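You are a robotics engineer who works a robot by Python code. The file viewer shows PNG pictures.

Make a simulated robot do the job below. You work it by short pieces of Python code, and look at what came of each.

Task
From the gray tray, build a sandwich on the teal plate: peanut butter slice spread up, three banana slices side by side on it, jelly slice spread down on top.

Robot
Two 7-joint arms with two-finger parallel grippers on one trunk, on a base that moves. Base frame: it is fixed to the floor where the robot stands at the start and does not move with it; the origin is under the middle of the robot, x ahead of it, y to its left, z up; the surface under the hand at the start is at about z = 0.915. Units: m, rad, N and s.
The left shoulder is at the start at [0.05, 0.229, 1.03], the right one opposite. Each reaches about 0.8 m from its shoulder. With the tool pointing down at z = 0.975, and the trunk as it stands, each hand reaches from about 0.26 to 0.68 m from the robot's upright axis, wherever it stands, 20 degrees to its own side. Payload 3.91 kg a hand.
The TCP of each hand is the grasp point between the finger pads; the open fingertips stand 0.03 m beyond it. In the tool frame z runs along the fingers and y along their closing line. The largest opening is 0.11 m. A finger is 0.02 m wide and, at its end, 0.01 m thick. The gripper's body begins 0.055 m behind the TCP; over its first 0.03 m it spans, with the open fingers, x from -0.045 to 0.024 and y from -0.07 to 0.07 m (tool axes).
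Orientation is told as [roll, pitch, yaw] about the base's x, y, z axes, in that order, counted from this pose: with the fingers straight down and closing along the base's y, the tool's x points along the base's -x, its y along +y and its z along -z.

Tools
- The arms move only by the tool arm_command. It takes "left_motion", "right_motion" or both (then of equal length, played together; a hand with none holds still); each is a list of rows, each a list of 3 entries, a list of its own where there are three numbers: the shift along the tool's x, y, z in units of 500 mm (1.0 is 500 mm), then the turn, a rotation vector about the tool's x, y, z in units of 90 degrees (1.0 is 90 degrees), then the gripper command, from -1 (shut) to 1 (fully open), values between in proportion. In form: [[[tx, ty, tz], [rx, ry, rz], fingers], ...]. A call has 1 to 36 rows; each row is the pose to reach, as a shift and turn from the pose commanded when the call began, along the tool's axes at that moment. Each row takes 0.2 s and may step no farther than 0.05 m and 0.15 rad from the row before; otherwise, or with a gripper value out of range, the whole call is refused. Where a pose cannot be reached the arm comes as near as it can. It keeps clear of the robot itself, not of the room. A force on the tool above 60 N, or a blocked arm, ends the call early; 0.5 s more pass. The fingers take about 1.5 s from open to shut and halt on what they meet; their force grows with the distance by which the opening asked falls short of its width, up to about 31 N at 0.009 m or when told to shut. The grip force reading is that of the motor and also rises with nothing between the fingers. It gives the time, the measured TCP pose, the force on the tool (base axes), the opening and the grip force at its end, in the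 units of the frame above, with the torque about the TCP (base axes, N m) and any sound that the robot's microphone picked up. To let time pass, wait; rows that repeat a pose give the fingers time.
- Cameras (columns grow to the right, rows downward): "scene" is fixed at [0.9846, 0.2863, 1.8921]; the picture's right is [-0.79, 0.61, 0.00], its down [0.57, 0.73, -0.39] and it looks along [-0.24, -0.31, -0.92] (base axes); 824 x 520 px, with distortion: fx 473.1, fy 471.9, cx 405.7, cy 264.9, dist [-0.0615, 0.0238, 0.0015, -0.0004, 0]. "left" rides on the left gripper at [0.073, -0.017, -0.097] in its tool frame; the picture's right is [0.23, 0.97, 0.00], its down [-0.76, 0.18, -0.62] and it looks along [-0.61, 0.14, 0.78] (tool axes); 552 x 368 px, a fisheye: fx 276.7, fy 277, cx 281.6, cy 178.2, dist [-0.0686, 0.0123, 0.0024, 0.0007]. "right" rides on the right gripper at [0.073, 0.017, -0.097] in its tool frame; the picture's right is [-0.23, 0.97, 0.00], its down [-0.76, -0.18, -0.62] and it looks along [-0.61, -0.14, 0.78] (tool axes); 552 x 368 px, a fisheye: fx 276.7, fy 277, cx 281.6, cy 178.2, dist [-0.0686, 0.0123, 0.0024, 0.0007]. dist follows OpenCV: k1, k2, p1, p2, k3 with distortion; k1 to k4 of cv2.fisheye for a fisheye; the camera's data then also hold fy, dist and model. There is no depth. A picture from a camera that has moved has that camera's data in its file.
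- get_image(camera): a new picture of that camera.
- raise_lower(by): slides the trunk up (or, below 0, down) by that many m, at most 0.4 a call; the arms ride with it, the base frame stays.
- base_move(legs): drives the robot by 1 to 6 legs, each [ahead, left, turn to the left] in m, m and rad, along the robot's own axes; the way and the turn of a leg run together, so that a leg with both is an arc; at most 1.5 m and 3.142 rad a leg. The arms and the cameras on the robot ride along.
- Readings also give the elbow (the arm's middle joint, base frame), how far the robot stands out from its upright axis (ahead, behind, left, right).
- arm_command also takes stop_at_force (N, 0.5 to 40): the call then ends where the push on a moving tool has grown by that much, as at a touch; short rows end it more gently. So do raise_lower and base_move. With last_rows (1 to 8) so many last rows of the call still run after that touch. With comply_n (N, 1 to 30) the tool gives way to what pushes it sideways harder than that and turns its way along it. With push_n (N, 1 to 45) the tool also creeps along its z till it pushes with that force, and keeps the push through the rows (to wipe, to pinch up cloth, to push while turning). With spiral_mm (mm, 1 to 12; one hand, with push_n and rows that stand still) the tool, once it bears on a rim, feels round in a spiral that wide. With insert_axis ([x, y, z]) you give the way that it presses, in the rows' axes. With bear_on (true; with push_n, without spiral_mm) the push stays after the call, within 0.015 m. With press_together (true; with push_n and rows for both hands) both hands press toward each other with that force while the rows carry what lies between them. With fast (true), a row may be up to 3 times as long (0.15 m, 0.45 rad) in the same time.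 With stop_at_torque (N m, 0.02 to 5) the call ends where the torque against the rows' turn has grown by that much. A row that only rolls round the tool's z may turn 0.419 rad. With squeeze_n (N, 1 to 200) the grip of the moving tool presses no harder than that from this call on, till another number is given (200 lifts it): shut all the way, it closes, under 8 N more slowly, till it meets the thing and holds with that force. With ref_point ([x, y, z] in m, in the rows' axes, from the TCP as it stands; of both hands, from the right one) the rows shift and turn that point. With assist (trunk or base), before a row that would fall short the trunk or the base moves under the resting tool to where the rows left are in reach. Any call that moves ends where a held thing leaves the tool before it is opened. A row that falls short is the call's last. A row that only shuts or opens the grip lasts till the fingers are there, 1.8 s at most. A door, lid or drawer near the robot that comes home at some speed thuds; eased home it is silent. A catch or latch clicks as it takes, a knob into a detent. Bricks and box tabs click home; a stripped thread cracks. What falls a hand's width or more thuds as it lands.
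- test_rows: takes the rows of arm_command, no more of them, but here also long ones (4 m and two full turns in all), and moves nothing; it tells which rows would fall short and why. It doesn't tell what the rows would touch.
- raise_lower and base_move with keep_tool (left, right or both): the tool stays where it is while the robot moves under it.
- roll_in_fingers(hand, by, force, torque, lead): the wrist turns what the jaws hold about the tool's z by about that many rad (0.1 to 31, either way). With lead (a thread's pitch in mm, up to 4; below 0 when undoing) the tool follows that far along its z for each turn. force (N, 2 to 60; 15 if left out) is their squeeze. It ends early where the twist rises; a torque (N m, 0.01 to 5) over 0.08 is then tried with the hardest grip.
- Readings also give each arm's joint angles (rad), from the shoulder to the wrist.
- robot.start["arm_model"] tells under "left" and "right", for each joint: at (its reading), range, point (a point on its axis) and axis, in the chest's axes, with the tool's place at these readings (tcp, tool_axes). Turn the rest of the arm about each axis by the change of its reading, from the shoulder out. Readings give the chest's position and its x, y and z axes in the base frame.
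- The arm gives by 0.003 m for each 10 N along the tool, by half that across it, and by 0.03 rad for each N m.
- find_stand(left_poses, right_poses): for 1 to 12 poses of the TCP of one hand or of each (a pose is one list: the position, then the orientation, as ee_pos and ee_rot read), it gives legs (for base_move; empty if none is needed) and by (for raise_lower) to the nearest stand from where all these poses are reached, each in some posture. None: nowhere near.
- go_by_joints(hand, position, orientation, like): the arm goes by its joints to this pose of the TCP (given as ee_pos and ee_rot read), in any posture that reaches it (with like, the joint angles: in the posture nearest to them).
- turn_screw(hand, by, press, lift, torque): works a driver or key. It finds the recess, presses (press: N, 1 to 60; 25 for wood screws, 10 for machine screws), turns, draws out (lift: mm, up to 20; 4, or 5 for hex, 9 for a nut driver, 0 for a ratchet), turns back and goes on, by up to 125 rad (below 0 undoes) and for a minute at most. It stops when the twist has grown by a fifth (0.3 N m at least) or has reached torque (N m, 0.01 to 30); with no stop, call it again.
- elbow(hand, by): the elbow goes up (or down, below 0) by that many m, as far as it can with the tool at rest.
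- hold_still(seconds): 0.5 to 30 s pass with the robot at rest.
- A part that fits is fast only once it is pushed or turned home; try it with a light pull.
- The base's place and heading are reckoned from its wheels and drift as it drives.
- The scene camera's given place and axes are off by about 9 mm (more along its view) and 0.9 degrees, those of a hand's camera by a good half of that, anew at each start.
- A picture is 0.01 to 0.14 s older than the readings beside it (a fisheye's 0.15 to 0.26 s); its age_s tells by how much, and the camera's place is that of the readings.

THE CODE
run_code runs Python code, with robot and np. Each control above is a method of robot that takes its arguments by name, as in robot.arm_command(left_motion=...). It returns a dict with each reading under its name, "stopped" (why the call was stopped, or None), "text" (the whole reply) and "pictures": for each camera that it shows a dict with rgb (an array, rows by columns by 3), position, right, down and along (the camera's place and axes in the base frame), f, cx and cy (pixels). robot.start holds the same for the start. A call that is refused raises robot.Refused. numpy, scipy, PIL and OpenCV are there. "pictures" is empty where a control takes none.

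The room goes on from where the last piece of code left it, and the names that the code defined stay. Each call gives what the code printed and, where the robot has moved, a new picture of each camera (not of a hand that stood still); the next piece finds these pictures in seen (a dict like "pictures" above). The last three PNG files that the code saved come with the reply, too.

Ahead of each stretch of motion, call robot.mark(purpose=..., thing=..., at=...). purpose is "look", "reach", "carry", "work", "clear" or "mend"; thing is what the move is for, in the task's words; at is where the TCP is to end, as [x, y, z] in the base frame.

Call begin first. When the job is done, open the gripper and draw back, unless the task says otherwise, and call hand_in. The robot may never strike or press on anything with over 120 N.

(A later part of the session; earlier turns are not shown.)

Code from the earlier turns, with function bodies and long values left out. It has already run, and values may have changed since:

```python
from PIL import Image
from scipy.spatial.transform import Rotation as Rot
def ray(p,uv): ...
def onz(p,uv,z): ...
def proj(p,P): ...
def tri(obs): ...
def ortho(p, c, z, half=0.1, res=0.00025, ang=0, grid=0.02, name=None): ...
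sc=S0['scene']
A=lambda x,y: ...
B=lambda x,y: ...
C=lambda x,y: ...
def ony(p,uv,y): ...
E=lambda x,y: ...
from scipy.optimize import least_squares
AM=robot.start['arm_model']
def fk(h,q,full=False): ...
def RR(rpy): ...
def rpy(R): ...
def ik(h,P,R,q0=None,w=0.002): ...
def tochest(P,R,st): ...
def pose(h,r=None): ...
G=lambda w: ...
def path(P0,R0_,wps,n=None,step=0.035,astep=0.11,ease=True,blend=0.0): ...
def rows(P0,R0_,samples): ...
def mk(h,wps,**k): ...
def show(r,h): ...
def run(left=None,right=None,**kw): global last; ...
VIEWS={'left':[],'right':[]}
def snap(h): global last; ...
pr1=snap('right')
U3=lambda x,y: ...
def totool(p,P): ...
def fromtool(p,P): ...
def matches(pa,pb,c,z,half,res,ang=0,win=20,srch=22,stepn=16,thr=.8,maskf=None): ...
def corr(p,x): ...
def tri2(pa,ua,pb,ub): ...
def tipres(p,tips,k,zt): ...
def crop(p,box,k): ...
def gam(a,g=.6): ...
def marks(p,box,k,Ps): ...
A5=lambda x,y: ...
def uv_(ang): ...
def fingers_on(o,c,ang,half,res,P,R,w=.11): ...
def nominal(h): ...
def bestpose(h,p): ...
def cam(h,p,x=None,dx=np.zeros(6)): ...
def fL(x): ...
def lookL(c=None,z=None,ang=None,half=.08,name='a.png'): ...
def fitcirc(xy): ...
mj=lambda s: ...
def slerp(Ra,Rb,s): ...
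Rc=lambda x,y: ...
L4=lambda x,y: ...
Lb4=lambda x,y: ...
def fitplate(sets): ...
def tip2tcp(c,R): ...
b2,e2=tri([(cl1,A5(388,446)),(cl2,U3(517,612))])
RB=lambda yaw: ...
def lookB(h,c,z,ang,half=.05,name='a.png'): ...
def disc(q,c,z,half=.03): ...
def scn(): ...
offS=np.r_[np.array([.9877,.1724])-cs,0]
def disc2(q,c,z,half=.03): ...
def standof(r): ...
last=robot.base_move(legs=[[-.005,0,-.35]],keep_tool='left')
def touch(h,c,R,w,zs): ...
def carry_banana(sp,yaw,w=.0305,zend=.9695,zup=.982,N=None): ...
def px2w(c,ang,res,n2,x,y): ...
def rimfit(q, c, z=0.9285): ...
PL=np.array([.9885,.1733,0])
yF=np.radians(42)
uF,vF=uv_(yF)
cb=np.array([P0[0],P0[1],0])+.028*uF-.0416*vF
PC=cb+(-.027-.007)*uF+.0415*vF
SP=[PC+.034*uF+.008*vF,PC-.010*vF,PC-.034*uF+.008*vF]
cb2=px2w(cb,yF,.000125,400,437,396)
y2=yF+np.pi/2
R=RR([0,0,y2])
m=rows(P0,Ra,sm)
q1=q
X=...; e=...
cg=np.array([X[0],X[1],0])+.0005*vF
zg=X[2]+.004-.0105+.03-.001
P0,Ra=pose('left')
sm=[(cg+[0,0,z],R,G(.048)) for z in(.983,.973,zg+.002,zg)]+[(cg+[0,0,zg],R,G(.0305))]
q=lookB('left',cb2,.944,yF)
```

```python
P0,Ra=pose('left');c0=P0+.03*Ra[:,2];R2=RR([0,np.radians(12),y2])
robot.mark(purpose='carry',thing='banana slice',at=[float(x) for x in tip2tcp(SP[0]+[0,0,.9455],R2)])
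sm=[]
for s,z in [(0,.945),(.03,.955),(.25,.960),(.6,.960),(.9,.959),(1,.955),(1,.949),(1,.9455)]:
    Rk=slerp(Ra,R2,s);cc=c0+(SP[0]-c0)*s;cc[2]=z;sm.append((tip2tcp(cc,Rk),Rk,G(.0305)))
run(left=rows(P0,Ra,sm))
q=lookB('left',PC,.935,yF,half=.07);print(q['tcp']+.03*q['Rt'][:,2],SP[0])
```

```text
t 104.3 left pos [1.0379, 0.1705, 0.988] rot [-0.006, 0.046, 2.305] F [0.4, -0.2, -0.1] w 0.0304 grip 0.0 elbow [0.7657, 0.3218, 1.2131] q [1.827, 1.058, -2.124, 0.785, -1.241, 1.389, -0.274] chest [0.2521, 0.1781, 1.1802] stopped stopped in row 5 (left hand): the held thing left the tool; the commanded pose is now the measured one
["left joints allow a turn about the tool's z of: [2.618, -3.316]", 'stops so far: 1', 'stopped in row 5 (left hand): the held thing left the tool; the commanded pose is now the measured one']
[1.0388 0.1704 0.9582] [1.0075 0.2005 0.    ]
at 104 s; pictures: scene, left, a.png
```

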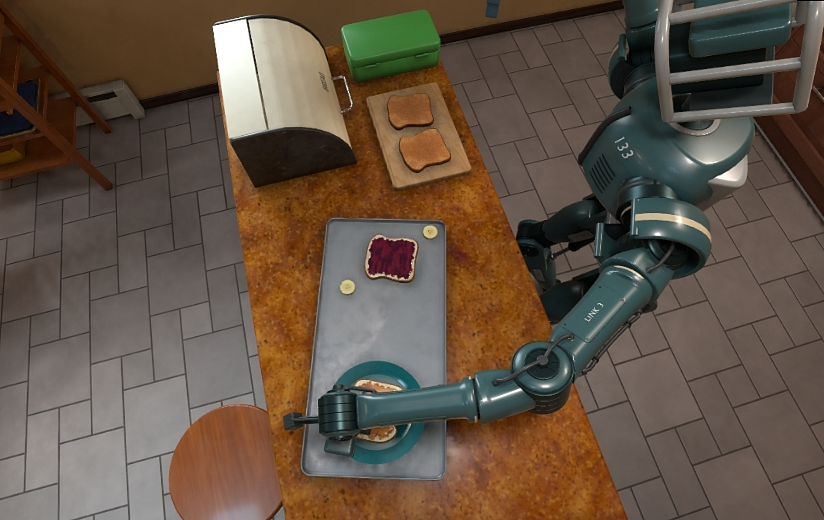

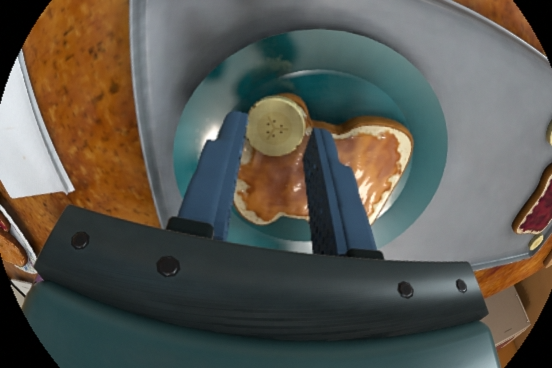

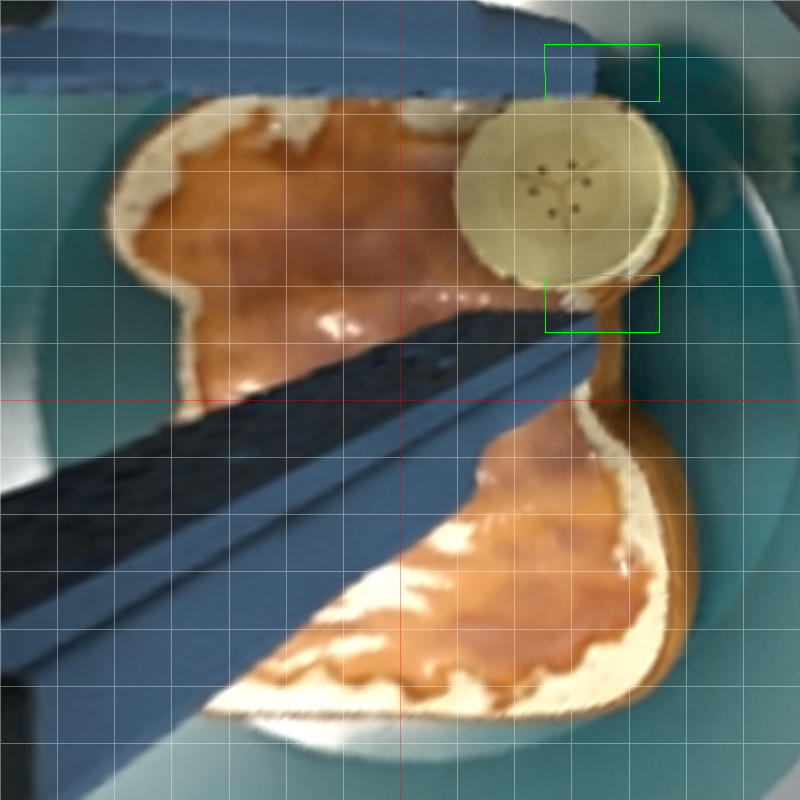

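```python
d=disc2(q,px2w(PC,yF,.000175,400,562,190),.946);print(d,(d[0]-PC)@uF,(d[0]-PC)@vF)
cg=onz(q,proj(q,px2w(PC,yF,.000175,400,562,189)+[0,0,.935]),.9455)[0]*[1,1,0];print((cg-PC)@uF,(cg-PC)@vF)
robot.mark(purpose='mend',thing='banana slice',at=[cg[0],cg[1],.9705])
P0,Ra=pose('left');R=RR([0,0,y2])
sm=[(P0,Ra,G(.046))]+[(cg+[0,0,z],R,G(.046)) for z in(.983,.975,.9705,.9695)]+[(cg+[0,0,.9695],R,G(.030))]
run(left=rows(P0,Ra,sm))
q=lookB('left',PC,.935,yF,half=.07);print(q['tcp']+.03*q['Rt'][:,2])
```

```text
(array([1.038 , 0.1711, 0.    ]), 0.0324, 0.0354) 0.03699162987276478 -0.0342893165989465
0.03788397013883925 -0.03340370873753635
t 106.8 left pos [1.0371, 0.172, 0.9707] rot [0.004, 0.0, 2.306] F [-0.9, -0.4, -0.5] w 0.0333 grip 1.0 elbow [0.7731, 0.3031, 1.2041] q [1.752, 1.012, -2.114, 0.695, -1.204, 1.407, -0.319] chest [0.2527, 0.177, 1.1807] stopped None
["left joints allow a turn about the tool's z of: [2.618, -3.316]", 'stops so far: 1']
[1.0376 0.1724 0.9403]
at 107 s; pictures: scene, left, a.png
```

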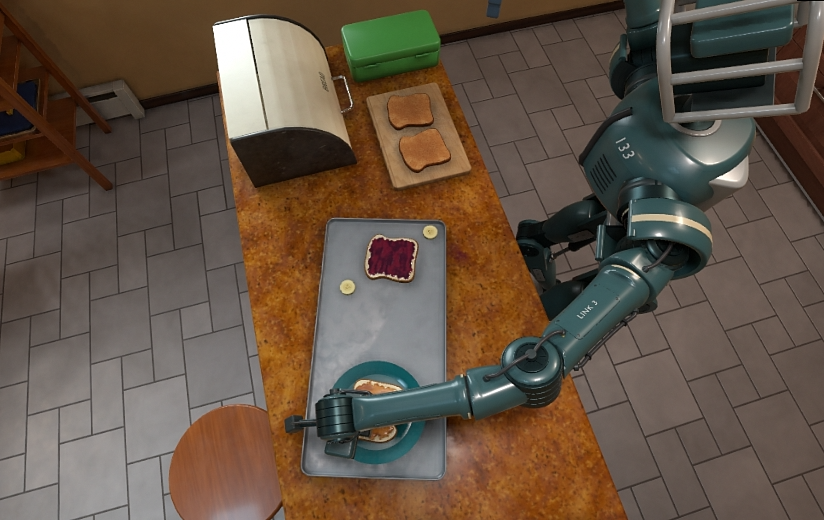

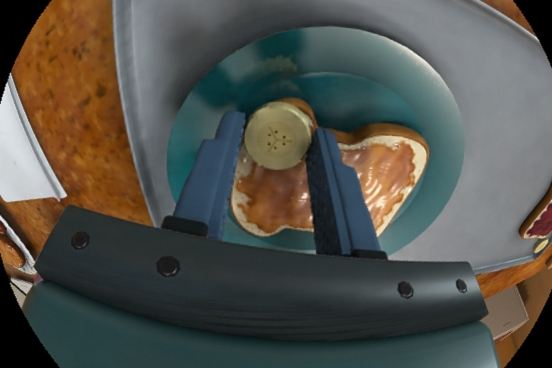

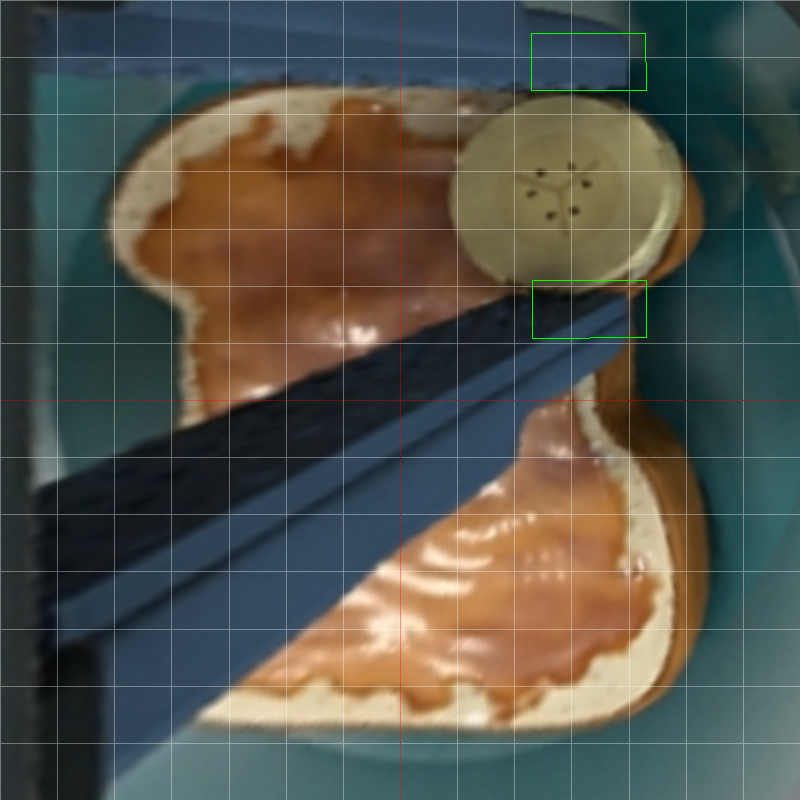

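```python
P0,Ra=pose('left');T=PC+.034*uF+.003*vF
sm=[]
for s,z in [(0,.972),(.1,.975),(.42,.976),(.78,.976),(.97,.974),(1,.972)]:
    P=P0+(T-P0)*s;P[2]=z;sm.append((P,Ra,G(.030)))
run(left=rows(P0,Ra,sm))
q=lookB('left',PC,.935,yF,half=.07);print(q['tcp']+.03*q['Rt'][:,2],T)
```

```text
t 108.3 left pos [1.0122, 0.1981, 0.9728] rot [0.004, 0.0, 2.306] F [-1.2, 0.4, -0.3] w 0.0307 grip 1.8 elbow [0.7617, 0.3563, 1.2101] q [1.868, 1.185, -2.138, 0.979, -1.311, 1.396, -0.202] chest [0.2528, 0.177, 1.1807] stopped None
["left joints allow a turn about the tool's z of: [2.793, -3.142]", 'stops so far: 1']
[1.0124 0.1979 0.9426] [1.0109 0.1968 0.    ]
at 108 s; pictures: scene, left, a.png
```

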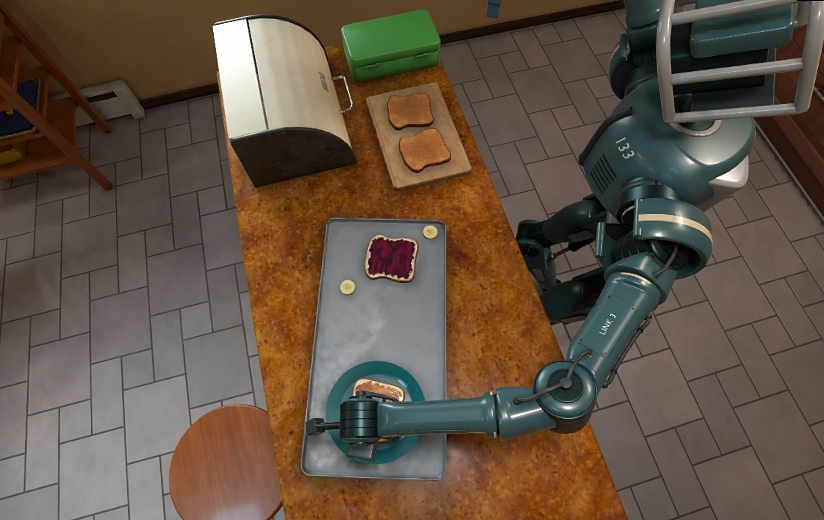

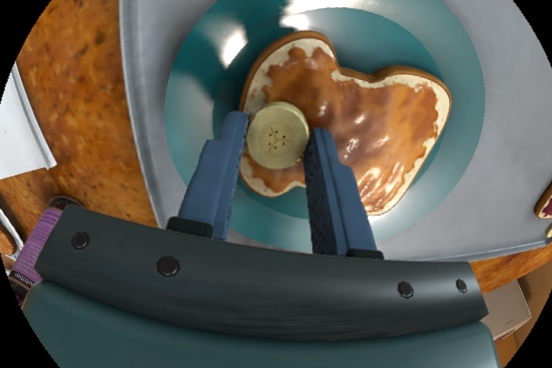

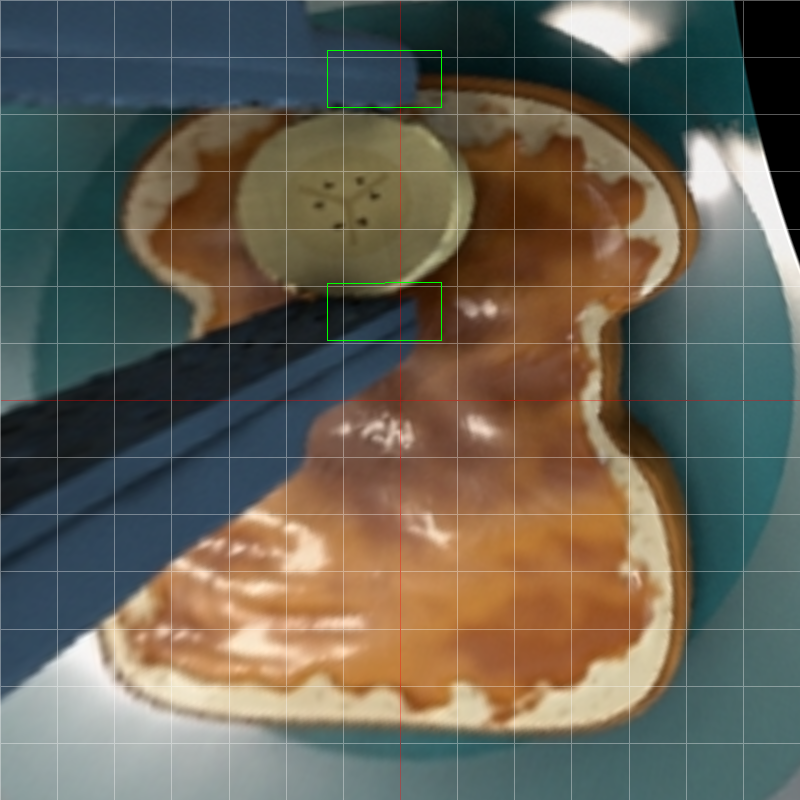

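```python
P0,Ra=pose('left');R=RR([0,0,yF]);t2=np.array([b2[0]+.001,b2[1]+.002,0])
robot.mark(purpose='clear',thing='banana slice',at=[float(P0[0]),float(P0[1]),1.0])
run(left=rows(P0,Ra,[(P0-[0,0,.0015],Ra,G(.030)),(P0-[0,0,.0015],Ra,G(.046))]),squeeze_n=200)
robot.mark(purpose='reach',thing='banana slice',at=[t2[0],t2[1],.949])
P0,Ra=pose('left')
sm=[(P0+[0,0,.012],Ra,G(.046))]+path(P0+[0,0,.012],Ra,[(P0+[-.003,-.005,.035],Ra,G(.046)),(t2+[.012,.025,1.0],R,G(.046)),(t2+[0,0,.97],R,G(.046))],step=.035,astep=.135,blend=.5)
run(left=rows(P0,Ra,sm))
q=lookB('left',t2,.924,yF);print(disc2(q,t2,.924),q['tcp']+.03*q['Rt'][:,2])
```

```text
t 109.2 left pos [1.0119, 0.198, 0.9712] rot [0.004, 0.0, 2.308] F [-0.5, -0.4, 0.4] w 0.0456 grip 0.0 elbow [0.7609, 0.3567, 1.2112] q [1.862, 1.183, -2.136, 0.979, -1.309, 1.391, -0.204] chest [0.2528, 0.177, 1.1807] stopped None
["left joints allow a turn about the tool's z of: [2.793, -3.142]", 'stops so far: 1']
t 113.1 left pos [0.877, -0.0788, 0.9686] rot [0.004, -0.005, 0.728] F [-0.1, 0.1, 0.1] w 0.0456 grip 0.0 elbow [0.7579, 0.1923, 1.2145] q [1.74, 0.641, -2.005, 1.025, -1.279, 1.372, -1.197] chest [0.2532, 0.1772, 1.1783] stopped None
["left joints allow a turn about the tool's z of: [1.745, -4.189]", 'stops so far: 1']
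(array([ 0.8771, -0.0788,  0.    ]), 0.0325, 0.036) [ 0.8766 -0.0785  0.9386]
at 113 s; pictures: scene, left, a.png
```

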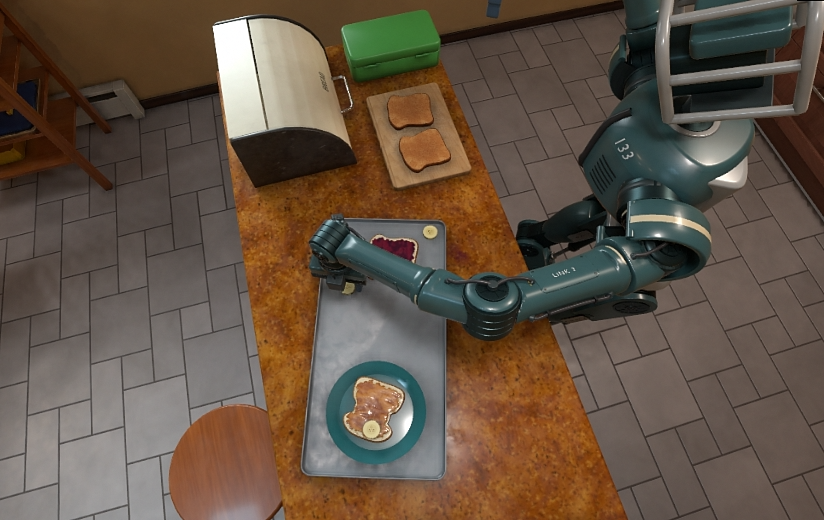

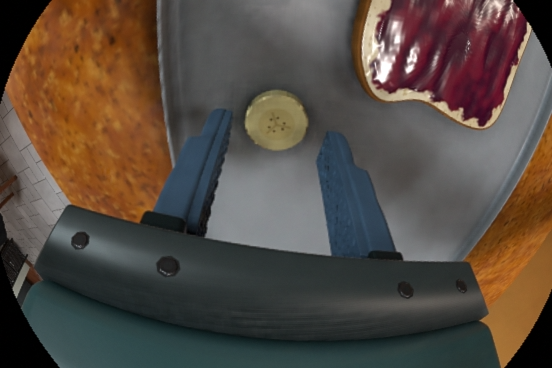

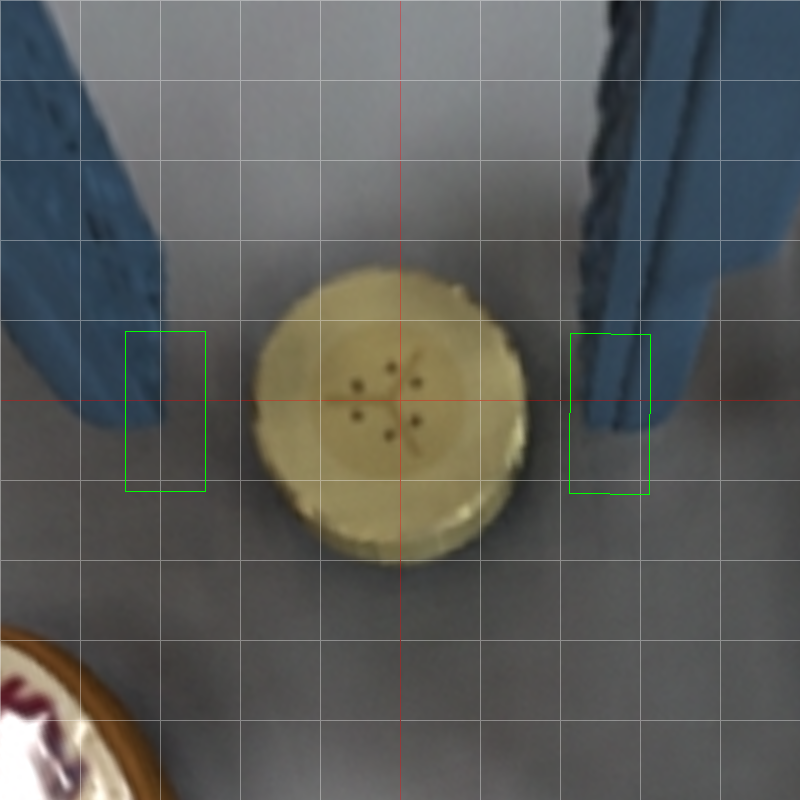

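```python
c=px2w(t2,yF,.000125,400,390,402)
touch('left',c,R,.046,[.962,.956,.952,.950,.9485,.947,.9455,.944,.9425])
def grip_banana(w=.0305):
    P0,Ra=pose('left')
    run(left=rows(P0,Ra,[(P0-[0,0,.0003],Ra,G(w))]*3),squeeze_n=3)
def carry_banana(sp,yaw,w=.0305,zend=.971,zup=.986):
    R=RR([0,0,yaw]);T=np.array([sp[0],sp[1],zend])
    robot.mark(purpose='carry',thing='banana slice',at=[float(x) for x in T])
    for attempt in range(2):
        P0,Ra=pose('left')
        D=np.linalg.norm((T-P0)[:2]);N=max(3,int(np.ceil(D*1.6/.045)))
        sm=[(P0+[0,0,.008],Ra,G(w))] if P0[2]<.96 else []
        for i in range(1,N+1):
            t=i/N;s=.5-.5*np.cos(np.pi*t);P=P0+(T-P0)*s
            P[2]=min(zup,P0[2]+.008+.014*i)
            if i==N:P[2]=zend+.009
            sm.append((P,slerp(Ra,R,s),G(w)))
        sm+=[(T+[0,0,.003],R,G(w)),(T,R,G(w))]
        r=run(left=rows(P0,Ra,sm))
        if not(r['stopped'] and r['left_finger_force']>=.7): break
grip_banana()
SP[1]=PC-.002*uF-.009*vF;SP[2]=PC-.035*uF+.010*vF
if last['left_finger_force']>.8: carry_banana(SP[1],yF)
q=lookB('left',PC,.935,yF,half=.07);print(q['tcp']+.03*q['Rt'][:,2],SP[1])
```

```text
t 115.1 left pos [0.8782, -0.0787, 0.9488] rot [0.001, 0.004, 0.73] F [0.2, 0.7, 0.2] w 0.0456 grip 0.0 elbow [0.7575, 0.1895, 1.203] q [1.702, 0.644, -2.002, 1.018, -1.286, 1.333, -1.204] chest [0.2532, 0.1771, 1.1783] stopped stopped in row 7 (left hand): the force on the tool changed by as much as was asked; the commanded pose now lies on the row's line, as far along as the tool got
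["left joints allow a turn about the tool's z of: [1.745, -4.189]", 'stops so far: 1', "stopped in row 7 (left hand): the force on the tool changed by as much as was asked; the commanded pose now lies on the row's line, as far along as the tool got"]
t 116.6 left pos [0.8783, -0.0782, 0.949] rot [0.003, 0.002, 0.738] F [0.1, -0.3, 0.7] w 0.0311 grip 1.3 elbow [0.7557, 0.1881, 1.2057] q [1.702, 0.641, -2.002, 1.012, -1.286, 1.333, -1.199] chest [0.2532, 0.1771, 1.1783] stopped None
["left joints allow a turn about the tool's z of: [1.745, -4.189]", 'stops so far: 1']
t 119.7 left pos [0.993, 0.1647, 0.9712] rot [0.0, 0.002, 0.728] F [0.2, 0.7, -0.5] w 0.0311 grip 1.0 elbow [0.7632, 0.3521, 1.2018] q [1.824, 1.173, -2.035, 1.075, -1.372, 1.417, -1.66] chest [0.2518, 0.178, 1.1773] stopped None
["left joints allow a turn about the tool's z of: [1.222, -4.712]", 'stops so far: 1']
[0.9929 0.1644 0.9417] [0.9921 0.1638 0.    ]
at 120 s; pictures: scene, left, a.png
```

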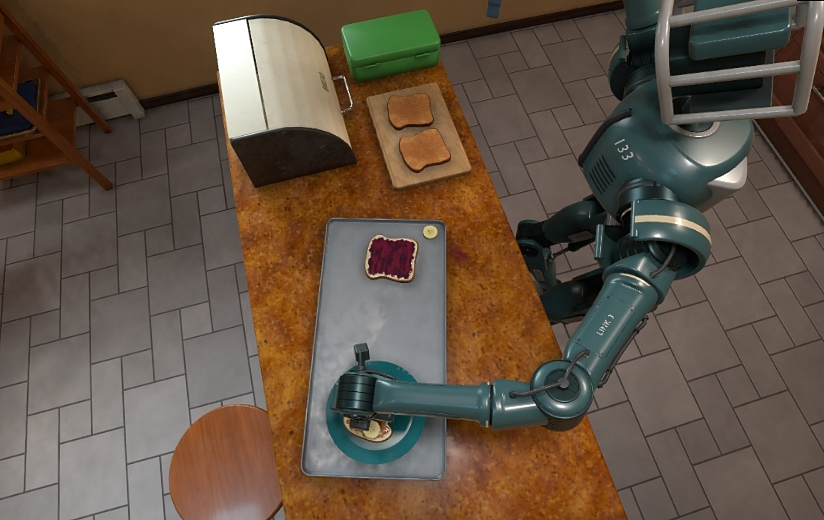

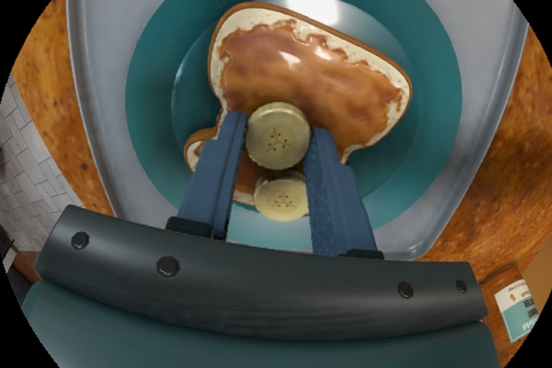

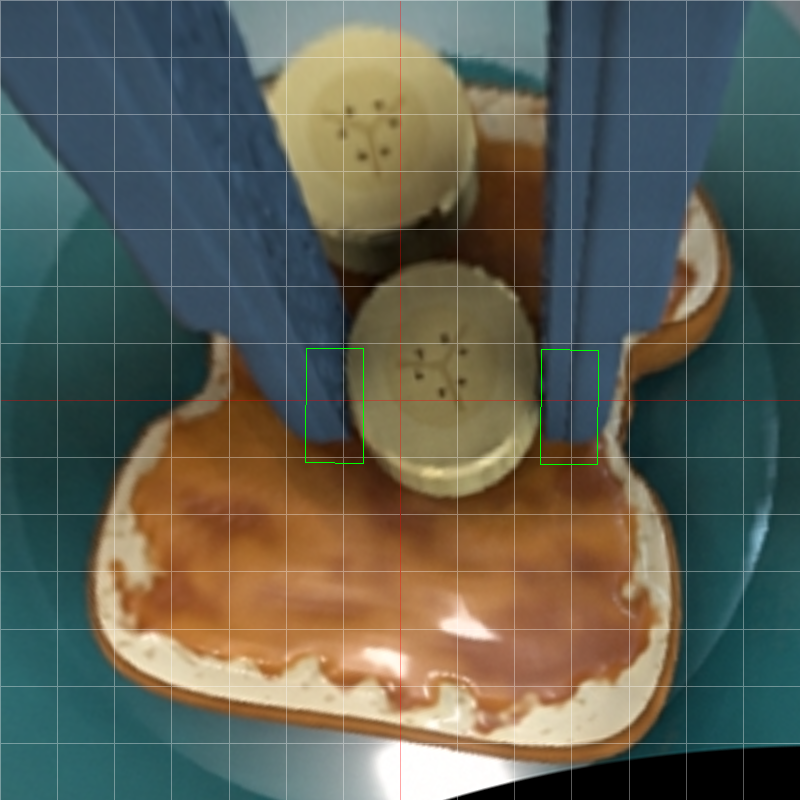

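```python
p=scn()
cS=onz(sc,A(842,190),.928)[0];print(disc2(p,cS,.928))
Image.fromarray(np.hstack([gam(ortho(p,cS,.928,half=.07,res=.000175,ang=np.radians(5.4),grid=.01),.8),gam(ortho(cam('right',pr1),[.646,-.078],.928,half=.07,res=.000175,ang=np.radians(5.4),grid=.01),.8)])).save('a.png')
```

```text
(array([ 0.641 , -0.0667,  0.    ]), 0.0321, 0.0322)
at 120 s; pictures: a.png
```

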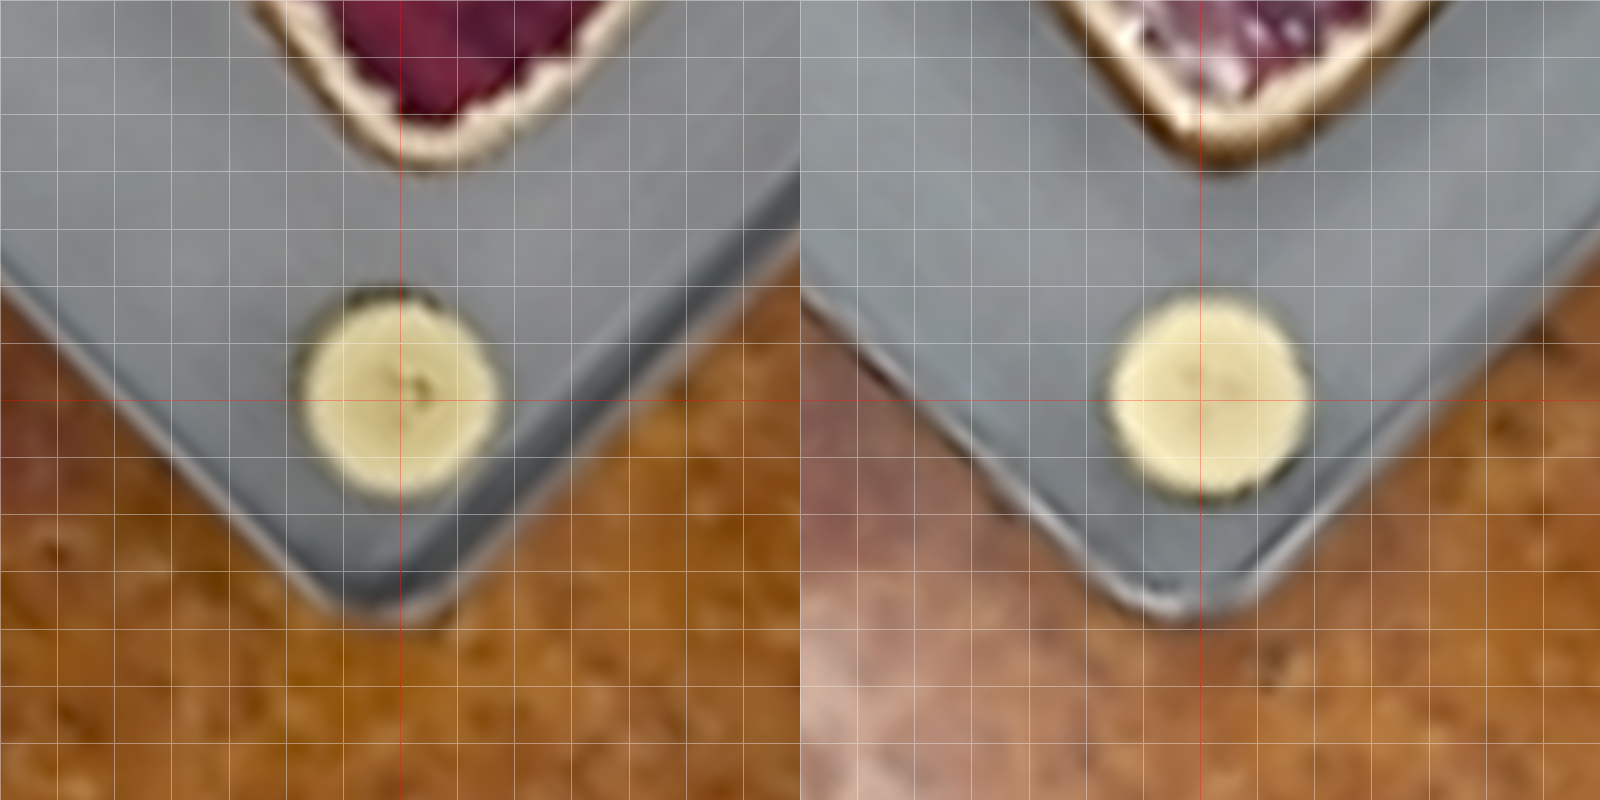

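```python
P0,Ra=pose('left');y1=np.radians(9);R=RR([0,0,y1]);t1=np.array([.650,-.074,0])
robot.mark(purpose='clear',thing='banana slice',at=[float(P0[0]),float(P0[1]),1.0])
run(left=rows(P0,Ra,[(P0,Ra,G(.042))]),squeeze_n=200)
robot.mark(purpose='reach',thing='banana slice',at=[t1[0],t1[1],.949])
P0,Ra=pose('left')
sm=[(P0+[0,0,.012],Ra,G(.042))]+path(P0+[0,0,.012],Ra,[(P0+[-.005,-.005,.036],Ra,G(.042)),(t1+[.025,.018,1.005],R,G(.042)),(t1+[.004,0,.975],R,G(.042))],step=.04,astep=.135,blend=.5)
m=rows(P0,Ra,sm);print(robot.test_rows(left_motion=m)['text'])
run(left=m)
q=lookB('left',t1,.924,y1);print(disc2(q,t1,.924),q['tcp']+.03*q['Rt'][:,2])
ortho(scn(),PL-offS,.939,half=.11,res=.000275,ang=yF,grid=.01,name='b.png');
```

```text
t 120.2 left pos [0.993, 0.1647, 0.9711] rot [0.0, 0.002, 0.728] F [-0.4, -0.3, 0.3] w 0.0421 grip 0.0 elbow [0.7632, 0.3521, 1.2018] q [1.824, 1.173, -2.035, 1.075, -1.372, 1.417, -1.66] chest [0.2518, 0.178, 1.1773] stopped None
["left joints allow a turn about the tool's z of: [1.222, -4.712]", 'stops so far: 1']
every row is in reach
t 123.7 left pos [0.6543, -0.076, 0.9727] rot [0.003, -0.003, 0.156] F [-0.3, -0.1, 0.6] w 0.0421 grip 0.0 elbow [0.7545, 0.1987, 1.2378] q [1.838, 0.654, -1.96, 1.817, -1.417, 1.306, -0.993] chest [0.2523, 0.1784, 1.1779] stopped None
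["left joints allow a turn about the tool's z of: [1.92, -4.189]", 'stops so far: 1']
(array([ 0.648 , -0.0744,  0.    ]), 0.0324, 0.0331) [ 0.6542 -0.0751  0.9428]
at 124 s; pictures: scene, left, a.png, b.png
```

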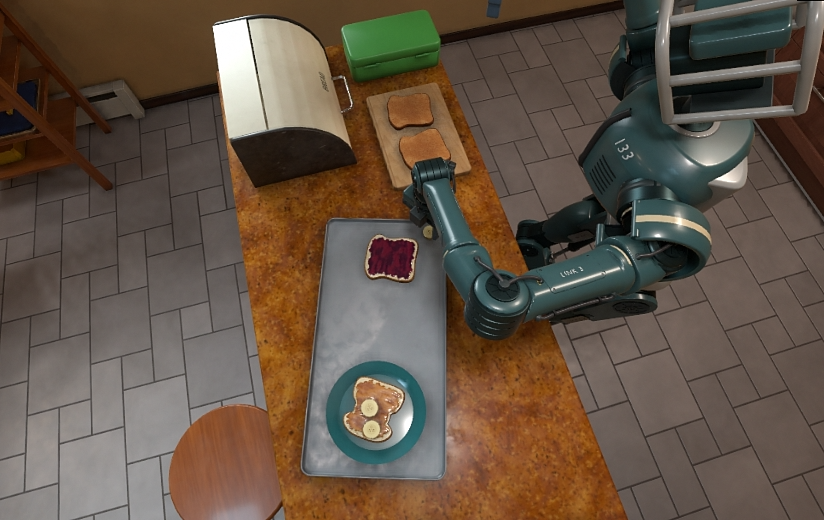

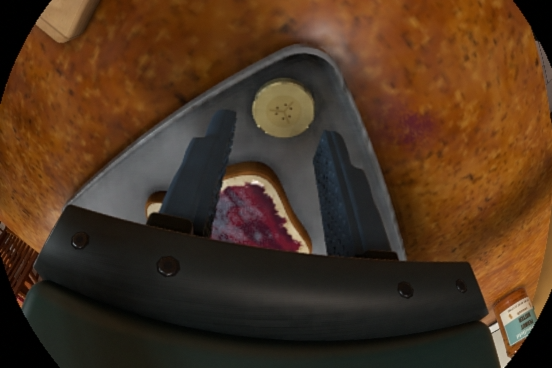

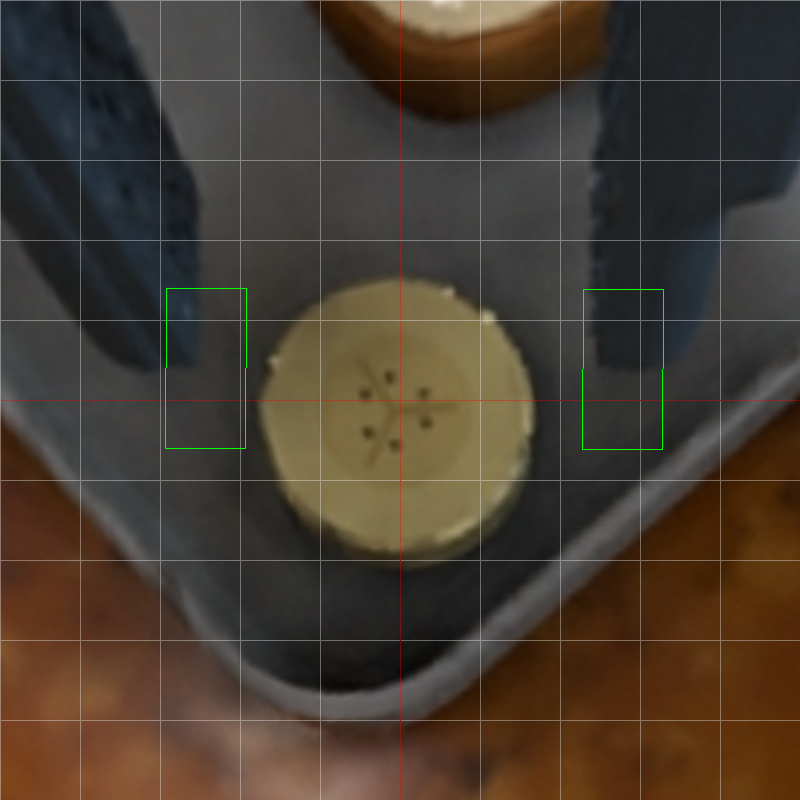

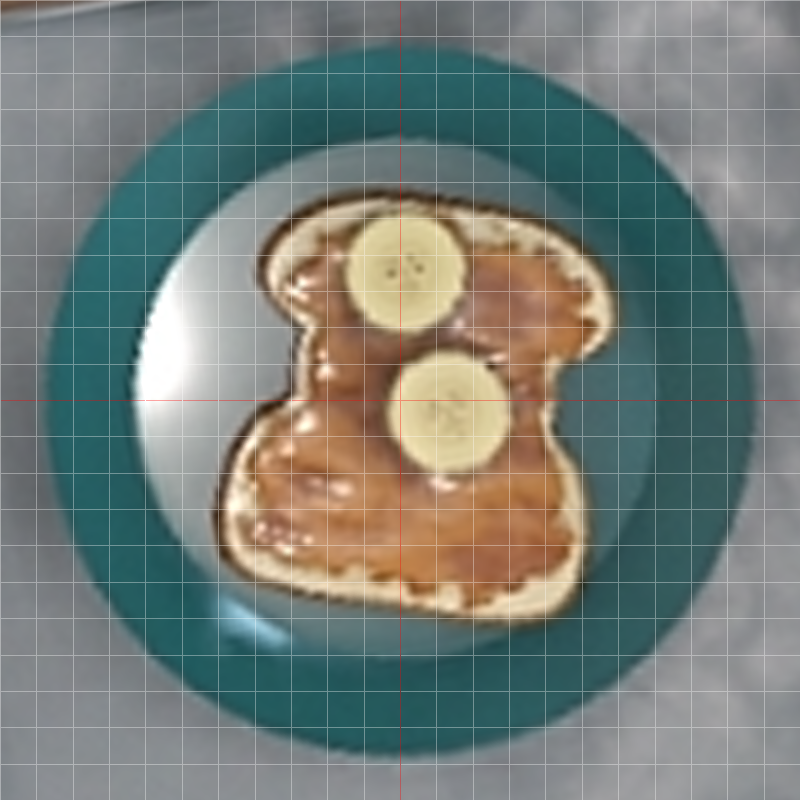

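```python
c=px2w(t1,y1,.000125,400,391,377);y1b=y1+np.radians(10);R=RR([0,0,y1b])
P0,Ra=pose('left')
zs=[.969,.964,.959,.955,.952,.950,.9485,.947,.9455,.944,.9425]
run(left=rows(P0,Ra,[(c+[0,0,z],slerp(Ra,R,min(1,.5*(i+1))),G(.042)) for i,z in enumerate(zs)]),stop_at_force=3)
q=lookB('left',t1,.924,y1);print(q['tcp']+.03*q['Rt'][:,2])
```

```text
t 126.1 left pos [0.6525, -0.072, 0.9486] rot [0.0, 0.0, 0.333] F [-0.1, -0.2, 0.1] w 0.0421 grip 0.2 elbow [0.7562, 0.1961, 1.2277] q [1.796, 0.656, -1.984, 1.826, -1.463, 1.264, -0.801] chest [0.2522, 0.1783, 1.1778] stopped stopped in row 10 (left hand): the force on the tool changed by as much as was asked; the commanded pose now lies on the row's line, as far along as the tool got
["left joints allow a turn about the tool's z of: [2.094, -3.84]", 'stops so far: 1', "stopped in row 10 (left hand): the force on the tool changed by as much as was asked; the commanded pose now lies on the row's line, as far along as the tool got"]
[ 0.6519 -0.0721  0.9186]
at 126 s; pictures: scene, left, a.png
```

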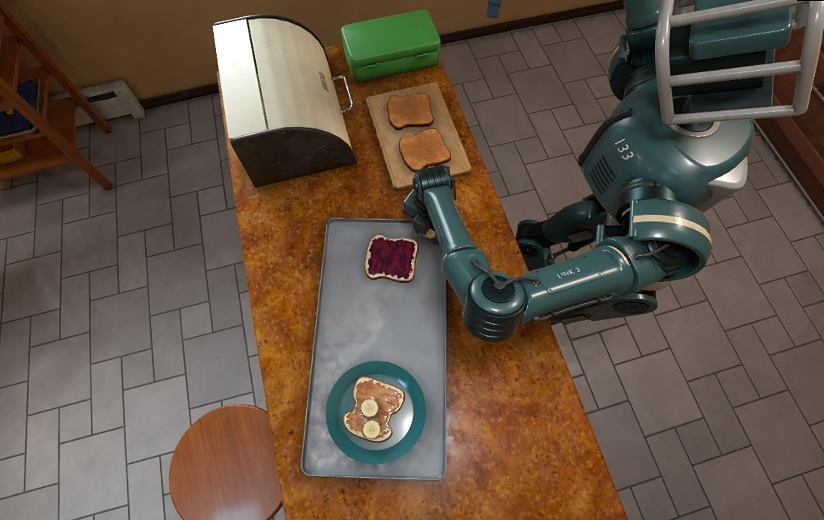

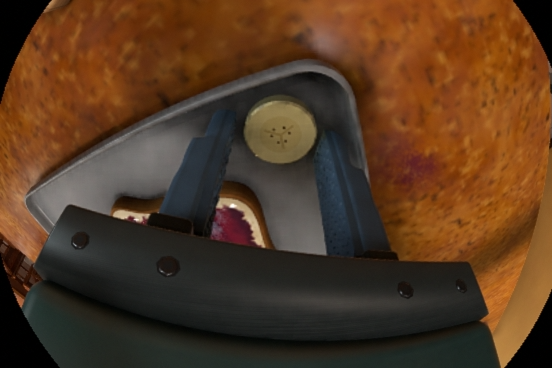

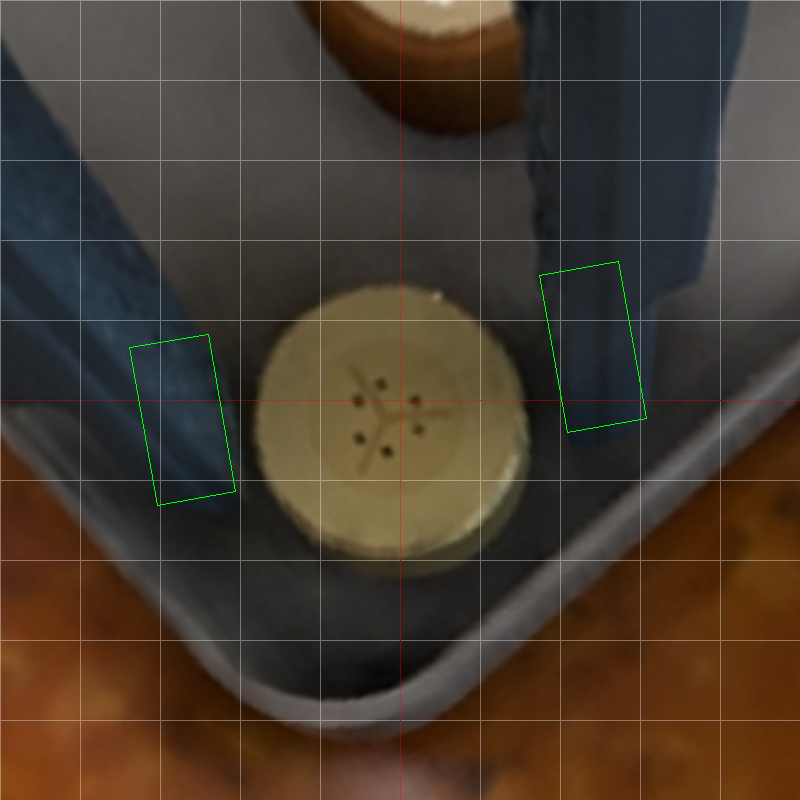

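```python
P0,Ra=pose('left');ub,_=uv_(y1b);w=.0305
run(left=rows(P0,Ra,[(P0-.002*ub-[0,0,.0002],Ra,G(w))]*3),squeeze_n=3)
yP_=np.radians(33);R=RR([0,0,yP_]);uP,vP=uv_(yP_)
SP[2]=np.array([.993,.1647,0])-.0325*uF+.0198*vF+.002*uP
T=np.r_[SP[2][:2],.972]
robot.mark(purpose='carry',thing='banana slice',at=[float(x) for x in T])
P0,Ra=pose('left');D=T-P0;nrm=np.array([-D[1],D[0],0])/np.linalg.norm(D[:2]);N=13
sm=[(P0+[0,0,.008],Ra,G(w))]
for i in range(1,N+1):
    s=.5-.5*np.cos(np.pi*i/N);P=P0+D*s+nrm*.03*np.sin(np.pi*s**.55)
    P[2]=min(.986,P0[2]+.008+.014*i) if i<N else .981
    sm.append((P,slerp(Ra,R,s),G(w)))
sm+=[(T+[0,0,.003],R,G(w)),(T,R,G(w))]
if last['left_finger_force']>.8: run(left=rows(P0,Ra,sm))
q=lookB('left',PC,.935,yF,half=.07);print(q['tcp']+.03*q['Rt'][:,2],SP[2])
```

```text
t 127.4 left pos [0.6504, -0.0731, 0.9493] rot [0.0, -0.002, 0.333] F [-0.6, 0.1, 1.1] w 0.0317 grip 3.7 elbow [0.7569, 0.1968, 1.2269] q [1.796, 0.651, -1.983, 1.827, -1.463, 1.264, -0.796] chest [0.2522, 0.1783, 1.1779] stopped None
["left joints allow a turn about the tool's z of: [2.094, -3.84]", 'stops so far: 1']
t 130.9 left pos [0.9592, 0.1607, 0.9703] rot [0.0, 0.001, 0.573] F [-0.1, 0.5, 0.5] w 0.0306 grip 1.5 elbow [0.7547, 0.3783, 1.206] q [1.904, 1.253, -2.087, 1.29, -1.414, 1.41, -1.679] chest [0.2513, 0.1777, 1.1777] stopped None
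["left joints allow a turn about the tool's z of: [1.222, -4.712]", 'stops so far: 1']
[0.9581 0.1609 0.9402] [0.9573 0.1588 0.    ]
at 131 s; pictures: scene, left, a.png
```

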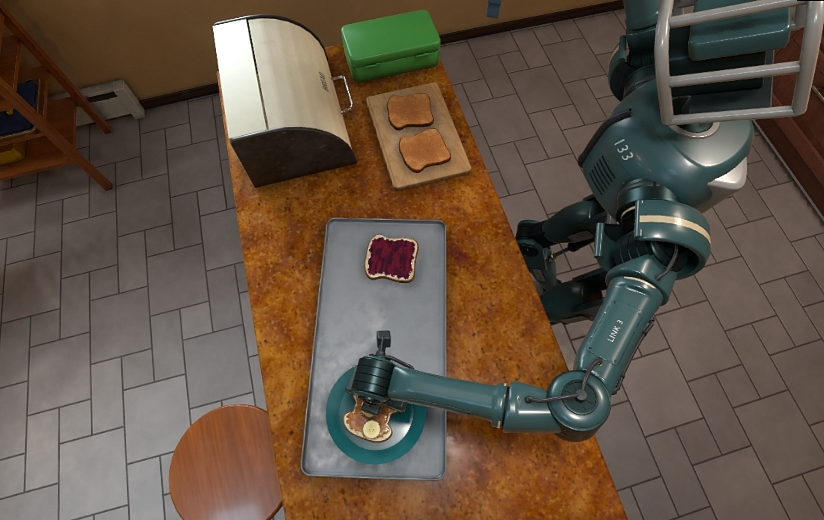

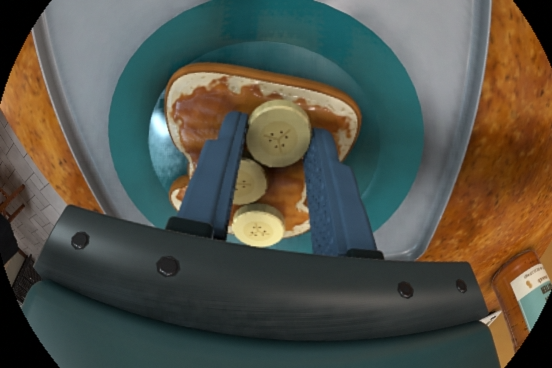

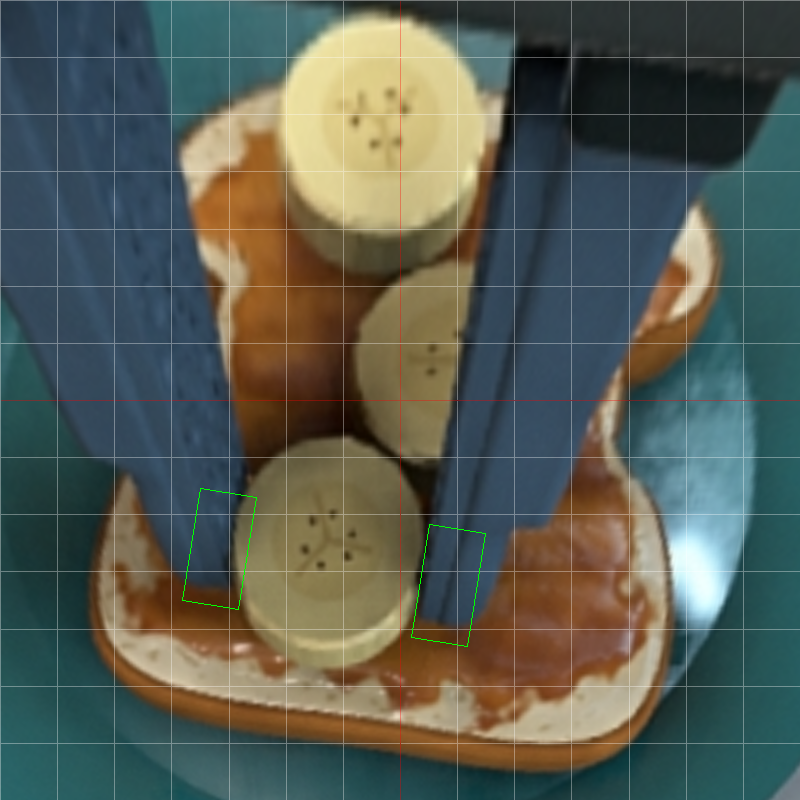

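```python
qb1=cam('left',VIEWS['left'][-3])
ra=onz(qb1,proj(qb1,[px2w(t1,y1,.000125,400,8,405)+[0,0,.924]]),.9255)[0]
yT=np.radians(50.4);tA,tN=uv_(yT)   # along rim, toward robot
print('rim pt',ra)
p=scn();print('scene rim',onz(p,[(446.5,240),(446,300),(445,400),(444.5,460)],.93))
JC=np.array([.761,-.0725,0]);print('J to rim',(ra-JC)@tN,'along',(JC-ra)@tA)
def RP_(head,phi,flip=False):
    z=np.array([np.cos(head)*np.cos(phi),np.sin(head)*np.cos(phi),-np.sin(phi)])
    y=-np.array([np.cos(head)*np.sin(phi),np.sin(head)*np.sin(phi),np.cos(phi)])   # +y finger below
    if flip:y=-y
    return np.stack([np.cross(y,z),y,z],1)
print(np.abs(RP_(yT-np.pi/2,np.pi/2)-RR([0,0,yT])).max())
Q=ra*[1,1,0]+.045*tA
def chk(P,R,st,q0,ez=1.2):
    Pc,Rc_=tochest(P,R,st);m=AM['left'];lo,hi=np.array(m['range']).T
    def f(q):
        p_,r_,pts=fk('left',q,True)
        return np.r_[p_-Pc,.2*Rot.from_matrix(r_@Rc_.T).as_rotvec(),.03*(pts[3][2]+st[3]-ez),.0005*(q-q0)]
    s=least_squares(f,np.clip(q0,lo+.01,hi-.01),bounds=(lo,hi));e=fk('left',s.x,True)[2][3]
    return s.x,round(float(np.linalg.norm(f(s.x)[:6])),4),Rot.from_euler('z',st[2]).apply(e)+[st[0],st[1],st[3]]
hL=yP_-np.pi/2;dL=np.array([np.cos(hL),np.sin(hL),0])
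for hd in (-51,-40,-33):
    st=(.252,.178,np.radians(hd),1.178);q0=np.array(last['left_joint angles'],float);print('heading',hd)
    for nm,P,R in [('Jgrip',JC+[0,0,.949],RR([0,0,np.radians(138)])),('rim',Q-.02*tN+[0,0,.975],RR([0,0,yT])),
                   ('pre',tip2tcp(Q+.04*tN+[0,0,.945],RP_(yT-np.pi/2,.65)),RP_(yT-np.pi/2,.65)),
                   ('pinch',tip2tcp(Q+[0,0,.94],RP_(yT-np.pi/2,.65)),RP_(yT-np.pi/2,.65)),
                   ('hang',Q+[.05,-.03,1.08],RR([0,0,yT])),('hang2',Q+[.12,0,1.08],RR([0,0,yT+1.5])),
                   ('far',tip2tcp(PC+.04*dL+[0,0,1.03],RP_(hL,1.4,True)),RP_(hL,1.4,True)),
                   ('lay',tip2tcp(PC-.03*dL+[0,0,.965],RP_(hL,.6,True)),RP_(hL,.6,True))]:
        q0,e,el=chk(P,R,st,q0);print(nm,np.round(q0,2),e,el)
```

```text
rim pt [ 0.6411 -0.0265  0.9255]
scene rim [[ 0.6257 -0.0256  0.93  ]
 [ 0.718   0.0837  0.93  ]
 [ 0.8528  0.2433  0.93  ]
 [ 0.9244  0.3287  0.93  ]]
J to rim 0.12166827780137432 along 0.040965761583368954
2.220446049250313e-16
heading -51
Jgrip [ 1.69  0.75 -1.87  1.54 -1.47  1.36  0.92] 0.0 [0.765  0.2216 1.2008]
rim [ 1.7   0.94 -1.78  1.99 -1.54  1.45 -0.33] 0.0 [0.7712 0.2814 1.2003]
pre [ 1.68  0.57 -2.3   2.51 -2.7   1.83  0.78] 0.0455 [0.7506 0.1712 1.1952]
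pinch [ 1.73  0.79 -2.29  2.51 -2.82  1.63  0.59] 0.0178 [0.768  0.2385 1.2001]
hang [ 1.66  0.9  -1.4   1.8  -1.46  1.8  -0.45] 0.0 [0.7707 0.2663 1.2009]
hang2 [ 1.67  1.   -1.42  1.67 -1.49  1.8   0.81] 0.0 [0.7708 0.2999 1.2   ]
far [ 1.73  1.2  -1.57  1.08 -1.55  1.57  1.34] 0.0 [0.7616 0.3603 1.1991]
lay [ 1.3   1.86 -1.67  1.73 -0.87  0.32  0.78] 0.0 [0.6537 0.5266 1.1947]
heading -40
Jgrip [ 1.67  0.43 -1.87  1.29 -1.41  1.35  0.8 ] 0.0 [0.7303 0.2201 1.2008]
rim [ 1.67  0.65 -1.74  1.81 -1.52  1.45 -0.42] 0.0 [0.7455 0.2879 1.2003]
pre [ 1.69  0.57 -2.2   2.51 -2.78  1.66  0.58] 0.0125 [0.7425 0.2665 1.1988]
pinch [ 1.7   0.66 -2.18  2.44 -2.8   1.52  0.48] 0.0 [0.7459 0.2921 1.2001]
hang [ 1.64  0.59 -1.38  1.6  -1.51  1.8  -0.54] 0.0 [0.743  0.2698 1.2004]
hang2 [ 1.64  0.68 -1.39  1.47 -1.54  1.8   0.73] 0.0 [0.7464 0.2973 1.2   ]
far [ 1.66  0.82 -1.46  0.81 -1.59  1.57  1.26] 0.0 [0.7467 0.3411 1.1995]
lay [ 1.74  1.55 -2.03  1.64 -1.11  0.36  1.01] 0.0 [0.6569 0.5411 1.1737]
heading -33
Jgrip [ 1.67  0.21 -1.89  1.11 -1.35  1.35  0.7 ] 0.0 [0.7011 0.2155 1.2007]
rim [ 1.66  0.47 -1.73  1.68 -1.5   1.45 -0.49] 0.0 [0.7242 0.2915 1.2004]
pre [ 1.69  0.51 -2.14  2.48 -2.79  1.57  0.5 ] 0.0 [0.7265 0.3073 1.1991]
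pinch [ 1.69  0.53 -2.12  2.35 -2.77  1.44  0.43] 0.0 [0.727 0.313 1.2  ]
hang [ 1.63  0.4  -1.37  1.46 -1.54  1.8  -0.62] 0.0 [0.7199 0.2706 1.2002]
hang2 [ 1.63  0.48 -1.37  1.31 -1.58  1.81  0.65] 0.0 [0.7245 0.2931 1.2   ]
far [ 1.64  0.53 -1.36  0.51 -1.68  1.58  1.14] 0.0 [0.7266 0.3085 1.2002]
lay [ 1.83  1.3  -2.18  1.56 -0.91  0.3   0.9 ] 0.0 [0.661  0.5365 1.1924]
at 131 s; pictures: none, as the robot has not moved
```

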